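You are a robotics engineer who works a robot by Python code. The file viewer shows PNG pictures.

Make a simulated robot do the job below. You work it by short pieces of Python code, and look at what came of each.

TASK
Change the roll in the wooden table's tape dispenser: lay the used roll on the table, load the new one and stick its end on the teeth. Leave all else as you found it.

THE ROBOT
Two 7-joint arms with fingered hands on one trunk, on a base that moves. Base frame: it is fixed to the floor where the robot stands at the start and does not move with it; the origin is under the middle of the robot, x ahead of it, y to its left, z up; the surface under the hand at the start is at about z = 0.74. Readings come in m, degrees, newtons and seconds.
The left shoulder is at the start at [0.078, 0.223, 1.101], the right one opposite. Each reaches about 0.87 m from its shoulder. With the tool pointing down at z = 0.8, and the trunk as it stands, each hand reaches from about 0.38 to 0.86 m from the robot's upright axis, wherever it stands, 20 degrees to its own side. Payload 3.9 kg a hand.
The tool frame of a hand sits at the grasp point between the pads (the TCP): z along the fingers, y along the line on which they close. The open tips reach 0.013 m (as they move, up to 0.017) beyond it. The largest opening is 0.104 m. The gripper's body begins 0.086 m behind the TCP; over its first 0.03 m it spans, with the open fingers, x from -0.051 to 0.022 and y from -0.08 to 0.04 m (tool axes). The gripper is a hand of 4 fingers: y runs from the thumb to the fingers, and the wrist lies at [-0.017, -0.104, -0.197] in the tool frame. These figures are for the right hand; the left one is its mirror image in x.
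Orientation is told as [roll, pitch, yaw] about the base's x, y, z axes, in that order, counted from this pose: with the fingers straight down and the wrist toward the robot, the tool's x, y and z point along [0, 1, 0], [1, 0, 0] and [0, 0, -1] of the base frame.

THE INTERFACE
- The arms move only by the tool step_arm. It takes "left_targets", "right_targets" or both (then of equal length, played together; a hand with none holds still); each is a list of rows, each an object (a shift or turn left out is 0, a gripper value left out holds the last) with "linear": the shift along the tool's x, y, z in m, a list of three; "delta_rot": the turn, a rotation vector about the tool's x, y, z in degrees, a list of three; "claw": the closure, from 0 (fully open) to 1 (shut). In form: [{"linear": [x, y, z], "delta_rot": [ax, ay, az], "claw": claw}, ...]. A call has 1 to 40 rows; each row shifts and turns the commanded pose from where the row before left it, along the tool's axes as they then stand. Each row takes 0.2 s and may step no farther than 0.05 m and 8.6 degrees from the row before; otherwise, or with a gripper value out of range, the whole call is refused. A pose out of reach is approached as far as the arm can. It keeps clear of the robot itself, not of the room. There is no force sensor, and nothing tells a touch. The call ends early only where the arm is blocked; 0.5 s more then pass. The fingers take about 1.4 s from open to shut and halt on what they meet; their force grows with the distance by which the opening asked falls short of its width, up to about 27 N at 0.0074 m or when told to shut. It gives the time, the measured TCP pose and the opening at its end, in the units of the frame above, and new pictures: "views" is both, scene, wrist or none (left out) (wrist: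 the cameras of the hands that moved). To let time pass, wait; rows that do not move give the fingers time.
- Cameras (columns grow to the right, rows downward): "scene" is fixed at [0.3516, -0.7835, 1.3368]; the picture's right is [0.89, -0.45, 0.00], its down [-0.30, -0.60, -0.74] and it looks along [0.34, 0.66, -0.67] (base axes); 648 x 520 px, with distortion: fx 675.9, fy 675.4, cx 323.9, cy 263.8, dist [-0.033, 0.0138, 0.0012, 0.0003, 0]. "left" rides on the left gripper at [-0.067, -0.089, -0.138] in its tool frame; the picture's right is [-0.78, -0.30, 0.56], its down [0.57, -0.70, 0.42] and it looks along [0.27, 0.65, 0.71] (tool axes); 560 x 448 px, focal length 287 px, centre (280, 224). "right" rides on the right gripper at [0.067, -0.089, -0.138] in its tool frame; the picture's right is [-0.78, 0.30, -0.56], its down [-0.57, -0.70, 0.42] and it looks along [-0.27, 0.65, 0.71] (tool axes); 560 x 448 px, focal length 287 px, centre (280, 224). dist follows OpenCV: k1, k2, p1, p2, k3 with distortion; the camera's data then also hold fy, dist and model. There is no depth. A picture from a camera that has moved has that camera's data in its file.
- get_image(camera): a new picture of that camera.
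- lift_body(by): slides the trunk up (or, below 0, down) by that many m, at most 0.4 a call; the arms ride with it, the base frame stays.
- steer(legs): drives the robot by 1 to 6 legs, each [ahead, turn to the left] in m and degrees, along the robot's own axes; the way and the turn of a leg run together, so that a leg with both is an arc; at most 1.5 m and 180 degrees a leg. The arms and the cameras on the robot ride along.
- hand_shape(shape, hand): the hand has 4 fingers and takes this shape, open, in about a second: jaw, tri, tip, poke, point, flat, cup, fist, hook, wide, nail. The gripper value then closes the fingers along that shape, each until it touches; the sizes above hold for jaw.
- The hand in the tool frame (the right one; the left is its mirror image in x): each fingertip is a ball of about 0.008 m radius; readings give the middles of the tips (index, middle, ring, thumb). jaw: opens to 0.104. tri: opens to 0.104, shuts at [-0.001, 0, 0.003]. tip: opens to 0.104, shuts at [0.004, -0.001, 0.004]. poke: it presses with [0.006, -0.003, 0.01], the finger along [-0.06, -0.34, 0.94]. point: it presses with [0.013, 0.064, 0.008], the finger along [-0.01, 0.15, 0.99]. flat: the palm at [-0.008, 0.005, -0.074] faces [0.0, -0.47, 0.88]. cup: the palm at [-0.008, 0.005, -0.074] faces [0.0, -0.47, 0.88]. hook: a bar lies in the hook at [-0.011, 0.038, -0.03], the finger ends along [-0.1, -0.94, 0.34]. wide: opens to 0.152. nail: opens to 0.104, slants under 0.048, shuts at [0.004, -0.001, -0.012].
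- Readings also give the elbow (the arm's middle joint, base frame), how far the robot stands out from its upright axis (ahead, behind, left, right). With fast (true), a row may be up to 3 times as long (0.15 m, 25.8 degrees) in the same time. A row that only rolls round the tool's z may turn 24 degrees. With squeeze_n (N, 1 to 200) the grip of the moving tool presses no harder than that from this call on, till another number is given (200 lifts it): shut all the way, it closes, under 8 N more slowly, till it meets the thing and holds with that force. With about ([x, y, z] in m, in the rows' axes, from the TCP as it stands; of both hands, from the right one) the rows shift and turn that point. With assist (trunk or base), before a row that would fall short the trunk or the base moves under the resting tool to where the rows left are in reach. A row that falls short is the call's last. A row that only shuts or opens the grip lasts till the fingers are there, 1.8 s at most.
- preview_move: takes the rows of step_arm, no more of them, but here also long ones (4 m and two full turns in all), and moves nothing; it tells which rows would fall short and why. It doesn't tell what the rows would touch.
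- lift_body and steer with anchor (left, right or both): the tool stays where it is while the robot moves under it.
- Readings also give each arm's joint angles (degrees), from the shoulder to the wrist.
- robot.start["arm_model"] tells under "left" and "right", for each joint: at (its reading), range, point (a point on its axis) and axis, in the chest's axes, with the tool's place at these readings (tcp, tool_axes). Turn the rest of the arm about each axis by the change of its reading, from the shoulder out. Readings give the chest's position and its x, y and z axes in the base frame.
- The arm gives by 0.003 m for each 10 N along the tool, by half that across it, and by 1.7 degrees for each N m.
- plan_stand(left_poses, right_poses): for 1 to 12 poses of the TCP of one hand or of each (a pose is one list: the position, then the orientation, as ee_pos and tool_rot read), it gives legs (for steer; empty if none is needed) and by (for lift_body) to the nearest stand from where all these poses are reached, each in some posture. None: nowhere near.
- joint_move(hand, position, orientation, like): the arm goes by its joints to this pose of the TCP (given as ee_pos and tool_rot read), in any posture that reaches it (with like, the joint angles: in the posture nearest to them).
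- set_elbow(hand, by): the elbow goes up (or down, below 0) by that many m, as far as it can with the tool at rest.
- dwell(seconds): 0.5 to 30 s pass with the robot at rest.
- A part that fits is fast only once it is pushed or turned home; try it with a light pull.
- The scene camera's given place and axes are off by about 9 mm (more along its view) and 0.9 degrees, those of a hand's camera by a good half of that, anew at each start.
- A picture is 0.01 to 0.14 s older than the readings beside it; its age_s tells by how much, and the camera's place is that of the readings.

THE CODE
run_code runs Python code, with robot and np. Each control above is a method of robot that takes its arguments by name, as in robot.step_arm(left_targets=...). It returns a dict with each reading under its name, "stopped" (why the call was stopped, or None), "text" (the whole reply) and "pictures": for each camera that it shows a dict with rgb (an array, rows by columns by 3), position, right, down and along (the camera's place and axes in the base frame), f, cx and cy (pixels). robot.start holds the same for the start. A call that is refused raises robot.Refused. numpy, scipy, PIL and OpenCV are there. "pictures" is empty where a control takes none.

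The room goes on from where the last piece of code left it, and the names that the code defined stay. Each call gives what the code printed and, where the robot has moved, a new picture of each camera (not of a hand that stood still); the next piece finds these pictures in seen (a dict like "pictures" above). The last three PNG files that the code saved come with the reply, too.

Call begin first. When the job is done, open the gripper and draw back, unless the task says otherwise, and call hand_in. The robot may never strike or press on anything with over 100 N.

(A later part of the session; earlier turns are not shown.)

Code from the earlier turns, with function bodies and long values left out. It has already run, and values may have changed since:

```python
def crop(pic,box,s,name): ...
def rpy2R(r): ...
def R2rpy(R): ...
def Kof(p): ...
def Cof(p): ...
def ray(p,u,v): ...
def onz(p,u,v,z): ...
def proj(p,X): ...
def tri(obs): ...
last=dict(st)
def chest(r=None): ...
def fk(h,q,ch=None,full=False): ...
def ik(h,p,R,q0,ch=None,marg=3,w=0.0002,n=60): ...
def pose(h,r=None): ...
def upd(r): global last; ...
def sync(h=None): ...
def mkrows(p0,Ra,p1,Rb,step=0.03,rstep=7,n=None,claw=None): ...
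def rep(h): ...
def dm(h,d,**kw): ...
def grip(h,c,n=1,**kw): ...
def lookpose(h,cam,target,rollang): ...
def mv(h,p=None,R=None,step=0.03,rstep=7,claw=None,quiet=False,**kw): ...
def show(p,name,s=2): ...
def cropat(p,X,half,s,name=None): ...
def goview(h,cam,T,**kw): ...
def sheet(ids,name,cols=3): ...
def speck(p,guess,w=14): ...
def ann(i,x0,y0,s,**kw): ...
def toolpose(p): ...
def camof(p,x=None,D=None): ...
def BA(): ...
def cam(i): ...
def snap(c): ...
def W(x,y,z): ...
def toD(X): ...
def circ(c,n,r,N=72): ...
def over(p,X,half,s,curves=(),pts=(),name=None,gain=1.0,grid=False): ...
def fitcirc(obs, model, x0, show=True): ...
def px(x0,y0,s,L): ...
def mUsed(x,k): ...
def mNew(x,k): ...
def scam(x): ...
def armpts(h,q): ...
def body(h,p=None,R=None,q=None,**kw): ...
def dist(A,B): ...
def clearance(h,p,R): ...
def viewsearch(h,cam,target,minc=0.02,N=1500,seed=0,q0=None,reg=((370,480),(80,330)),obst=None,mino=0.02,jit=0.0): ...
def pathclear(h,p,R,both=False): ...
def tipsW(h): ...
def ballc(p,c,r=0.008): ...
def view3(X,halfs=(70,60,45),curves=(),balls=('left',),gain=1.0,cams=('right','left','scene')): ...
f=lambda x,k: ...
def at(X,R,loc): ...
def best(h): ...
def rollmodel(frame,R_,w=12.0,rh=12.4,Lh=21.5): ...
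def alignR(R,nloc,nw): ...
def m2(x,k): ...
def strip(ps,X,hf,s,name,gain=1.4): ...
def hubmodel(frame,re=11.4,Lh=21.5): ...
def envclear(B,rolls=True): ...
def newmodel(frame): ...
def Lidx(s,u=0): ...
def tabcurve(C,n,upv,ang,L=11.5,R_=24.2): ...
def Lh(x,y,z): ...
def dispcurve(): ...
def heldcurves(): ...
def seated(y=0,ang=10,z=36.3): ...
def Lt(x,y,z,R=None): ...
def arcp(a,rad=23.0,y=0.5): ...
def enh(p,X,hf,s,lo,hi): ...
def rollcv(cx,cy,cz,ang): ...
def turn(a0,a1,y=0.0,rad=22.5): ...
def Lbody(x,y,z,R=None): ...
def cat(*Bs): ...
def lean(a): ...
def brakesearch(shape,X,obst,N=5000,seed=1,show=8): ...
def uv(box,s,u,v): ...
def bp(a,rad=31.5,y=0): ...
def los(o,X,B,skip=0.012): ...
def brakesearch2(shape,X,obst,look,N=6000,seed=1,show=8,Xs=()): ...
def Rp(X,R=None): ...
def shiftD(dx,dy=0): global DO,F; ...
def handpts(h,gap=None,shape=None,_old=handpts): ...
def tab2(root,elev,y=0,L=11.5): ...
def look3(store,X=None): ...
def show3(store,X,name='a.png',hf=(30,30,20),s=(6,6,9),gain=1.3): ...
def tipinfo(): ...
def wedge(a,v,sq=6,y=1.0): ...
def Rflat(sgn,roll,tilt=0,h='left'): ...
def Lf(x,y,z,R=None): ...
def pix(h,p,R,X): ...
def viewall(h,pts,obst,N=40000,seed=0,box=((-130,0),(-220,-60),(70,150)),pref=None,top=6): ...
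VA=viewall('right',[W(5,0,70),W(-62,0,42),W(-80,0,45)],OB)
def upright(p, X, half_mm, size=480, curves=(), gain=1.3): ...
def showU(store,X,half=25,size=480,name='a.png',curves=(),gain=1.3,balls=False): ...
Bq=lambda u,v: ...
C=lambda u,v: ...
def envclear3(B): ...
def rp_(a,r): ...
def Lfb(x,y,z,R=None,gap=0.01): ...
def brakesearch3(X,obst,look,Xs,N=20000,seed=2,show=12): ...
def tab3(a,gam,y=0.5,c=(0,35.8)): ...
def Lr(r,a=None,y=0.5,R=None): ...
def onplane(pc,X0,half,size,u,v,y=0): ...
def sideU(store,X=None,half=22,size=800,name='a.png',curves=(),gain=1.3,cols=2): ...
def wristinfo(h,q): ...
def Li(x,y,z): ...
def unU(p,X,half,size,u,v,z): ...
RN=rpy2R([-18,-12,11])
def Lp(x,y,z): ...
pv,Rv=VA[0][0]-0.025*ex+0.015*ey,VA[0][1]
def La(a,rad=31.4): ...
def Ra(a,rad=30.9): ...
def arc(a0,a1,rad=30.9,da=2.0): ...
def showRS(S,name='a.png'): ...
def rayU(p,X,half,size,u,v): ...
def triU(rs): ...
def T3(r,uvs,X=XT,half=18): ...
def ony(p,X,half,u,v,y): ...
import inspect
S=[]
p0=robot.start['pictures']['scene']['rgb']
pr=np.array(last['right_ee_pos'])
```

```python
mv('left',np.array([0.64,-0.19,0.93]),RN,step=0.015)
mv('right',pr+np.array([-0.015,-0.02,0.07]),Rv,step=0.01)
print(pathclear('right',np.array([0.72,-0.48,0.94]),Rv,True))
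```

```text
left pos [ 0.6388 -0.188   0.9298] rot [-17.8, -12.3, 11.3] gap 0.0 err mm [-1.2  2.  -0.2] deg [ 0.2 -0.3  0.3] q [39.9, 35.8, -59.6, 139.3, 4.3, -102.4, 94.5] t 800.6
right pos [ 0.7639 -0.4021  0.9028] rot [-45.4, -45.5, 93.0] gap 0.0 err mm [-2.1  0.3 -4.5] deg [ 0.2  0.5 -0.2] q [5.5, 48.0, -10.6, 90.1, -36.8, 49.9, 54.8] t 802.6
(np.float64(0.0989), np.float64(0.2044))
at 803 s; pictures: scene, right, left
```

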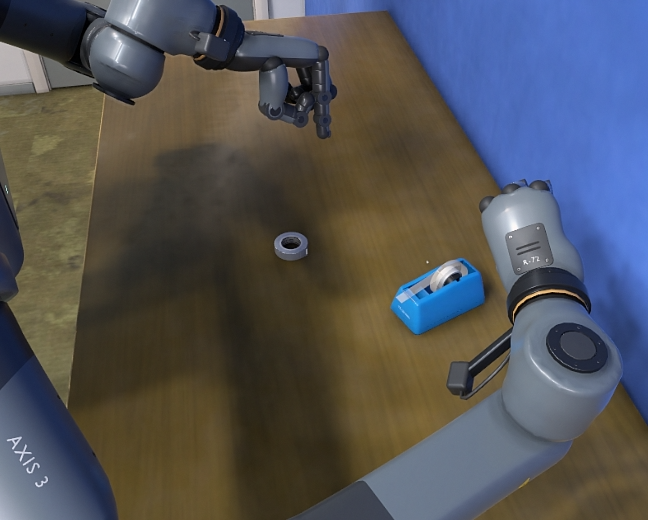

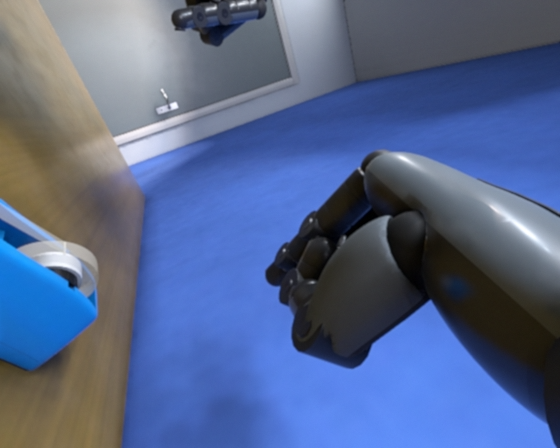

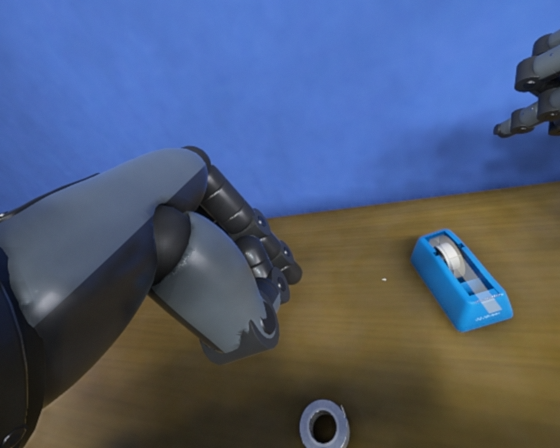

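```python
mv('right',np.array([0.70,-0.48,0.96]),Rv,step=0.012)
upd(robot.hand_shape(shape='jaw',hand='right'))
upd(robot.hand_shape(shape='jaw',hand='left'))
upd(robot.dwell(seconds=5))
print(last['left_finger_gap'],last['right_finger_gap'],last['left_ee_pos'],last['right_ee_pos'],last['stopped'])
sc=robot.get_image(camera='scene')['pictures']['scene']['rgb']
from PIL import Image
a=Image.fromarray(p0[190:370,250:520]).resize((945,630),Image.BICUBIC)
b=Image.fromarray(sc[190:370,250:520]).resize((945,630),Image.BICUBIC)
im=Image.new('RGB',(1890,630));im.paste(a,(0,0));im.paste(b,(945,0));im.save('cmp.png')
Image.fromarray(p0).save('start.png')
```

```text
right pos [ 0.6986 -0.4786  0.9552] rot [-45.4, -45.5, 93.0] gap 0.0 err mm [-1.4  1.4 -4.8] deg [ 0.2  0.5 -0.2] q [-9.0, 55.6, 5.6, 98.0, -32.0, 57.6, 59.3] t 805.0
0.0964 0.097 [0.6391, -0.1883, 0.9295] [0.6986, -0.4785, 0.9551] None
at 812 s; pictures: scene, right, left, cmp.png, start.png
```

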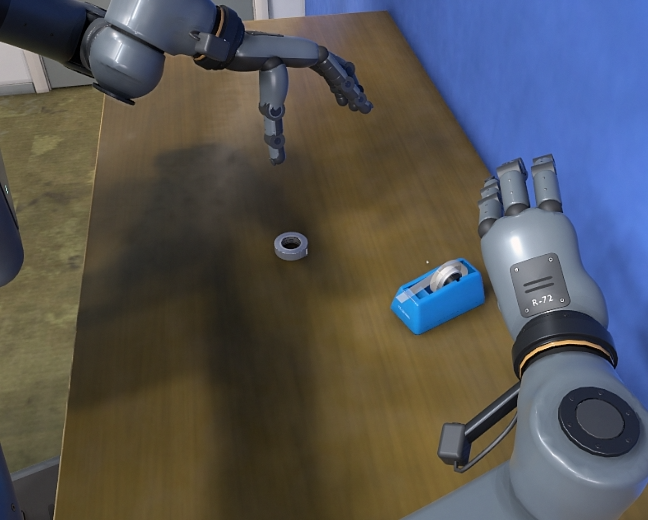

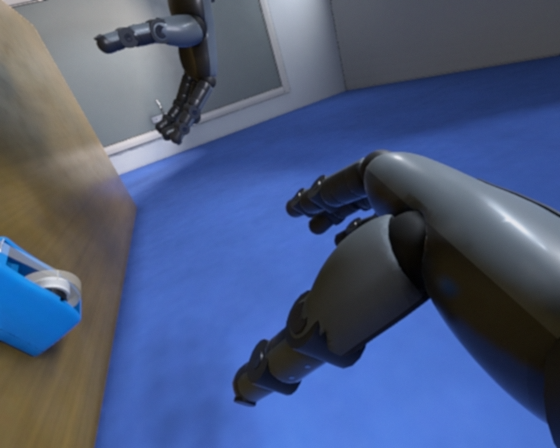

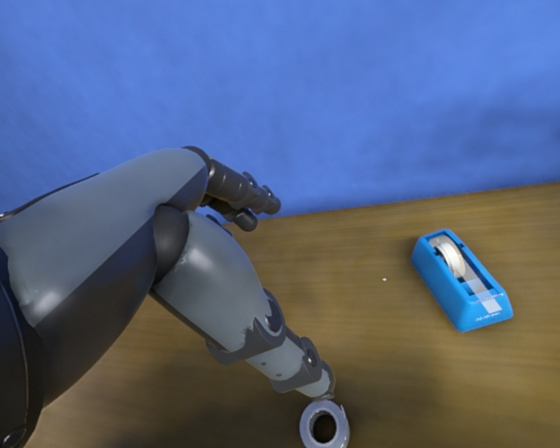

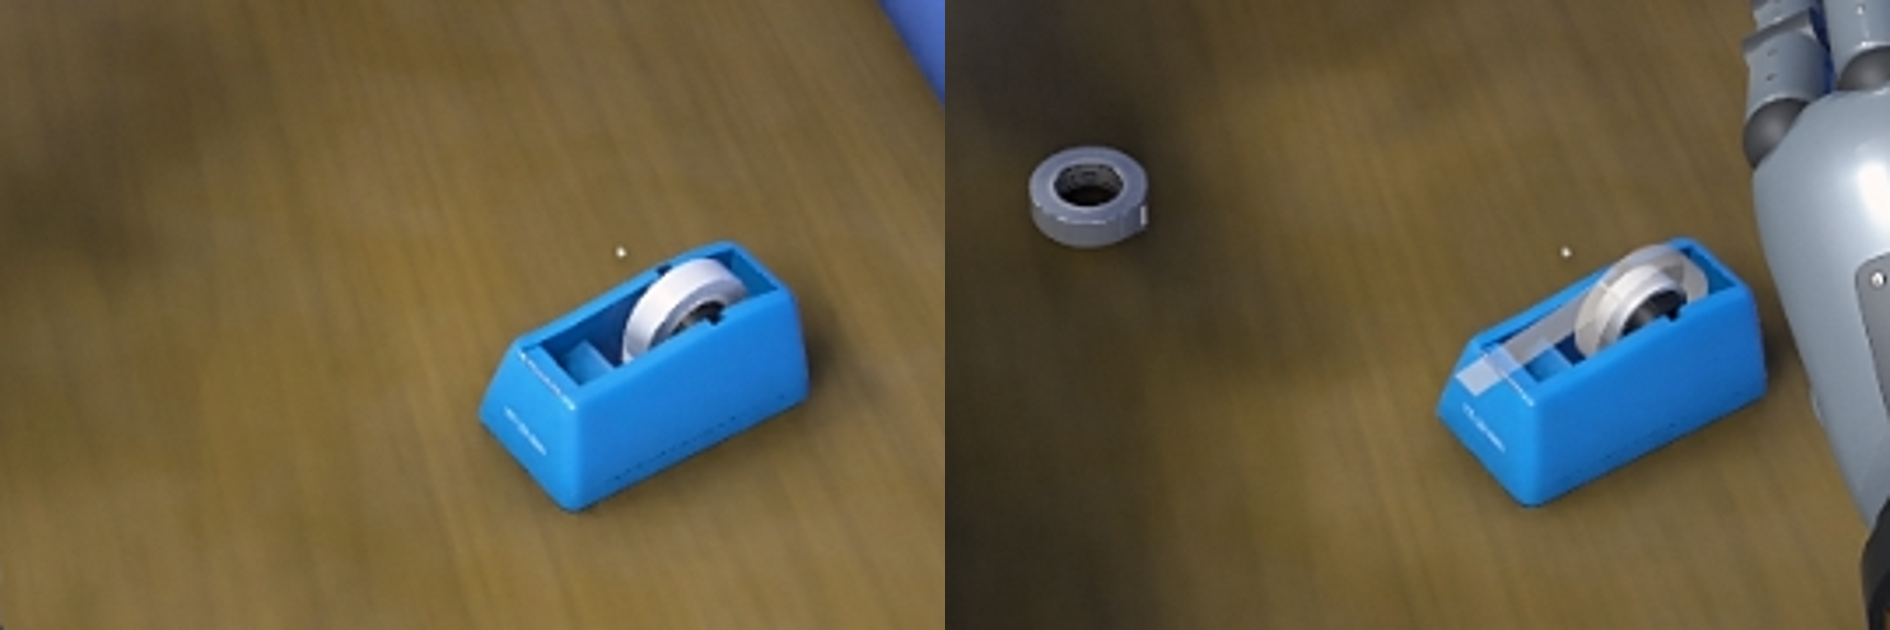

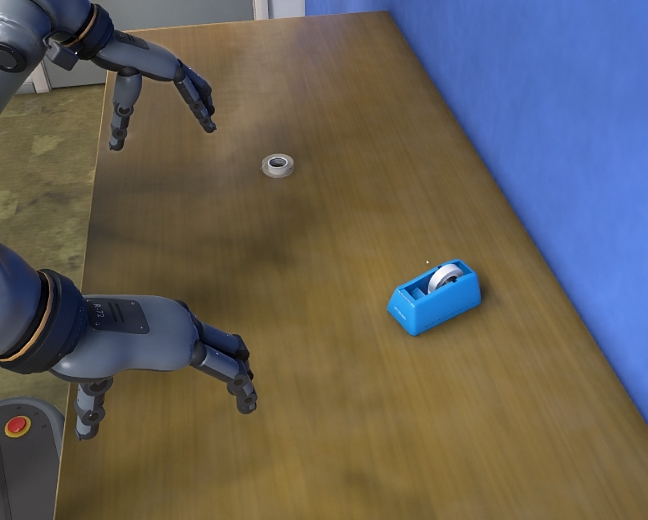

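```python
upd(robot.lift_body(by=0.08))
print(last['stopped'],last['left_ee_pos'],last['right_ee_pos'])
sc=robot.get_image(camera='scene')['pictures']['scene']['rgb']
Image.fromarray(sc[215:350,260:500]).resize((1200,675),Image.BICUBIC).save('fin.png')
```

```text
None [0.6392, -0.1876, 1.0099] [0.7, -0.479, 1.0365]
at 815 s; pictures: scene, right, left, fin.png
```

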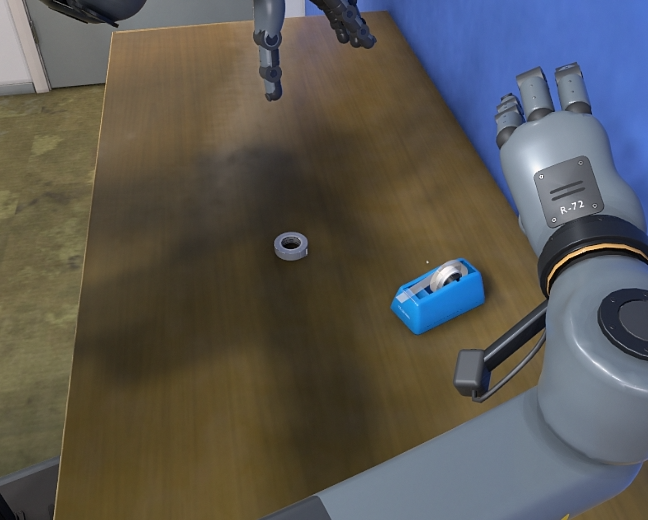

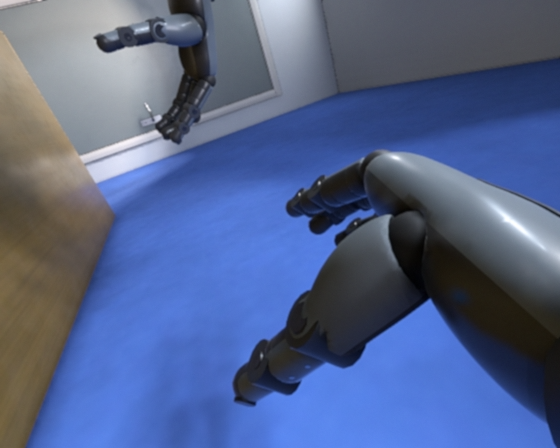

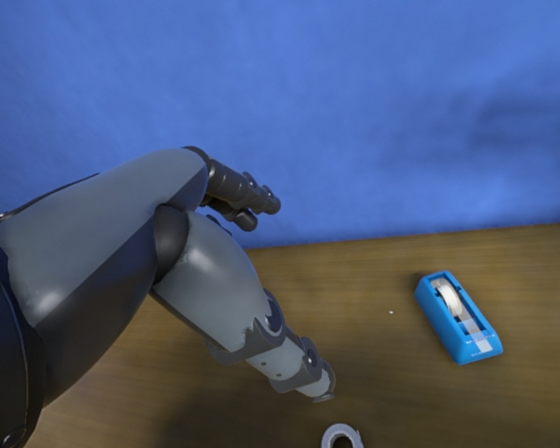

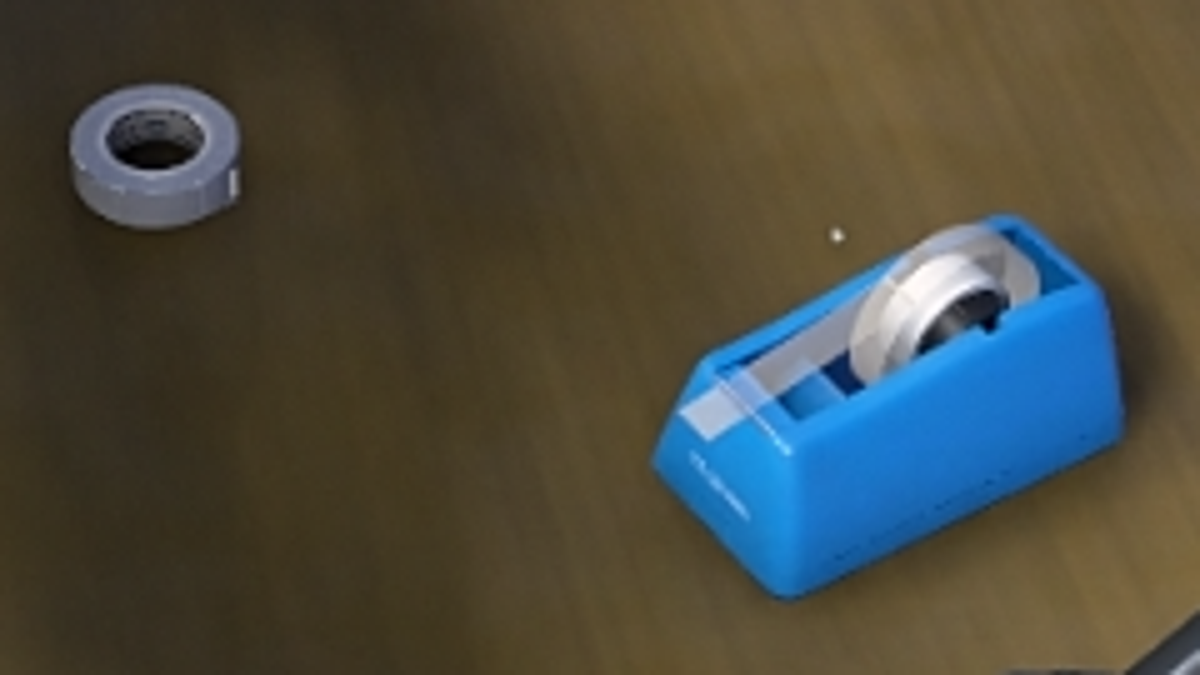

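Request:
hand_in()

```text
Handed in.
```

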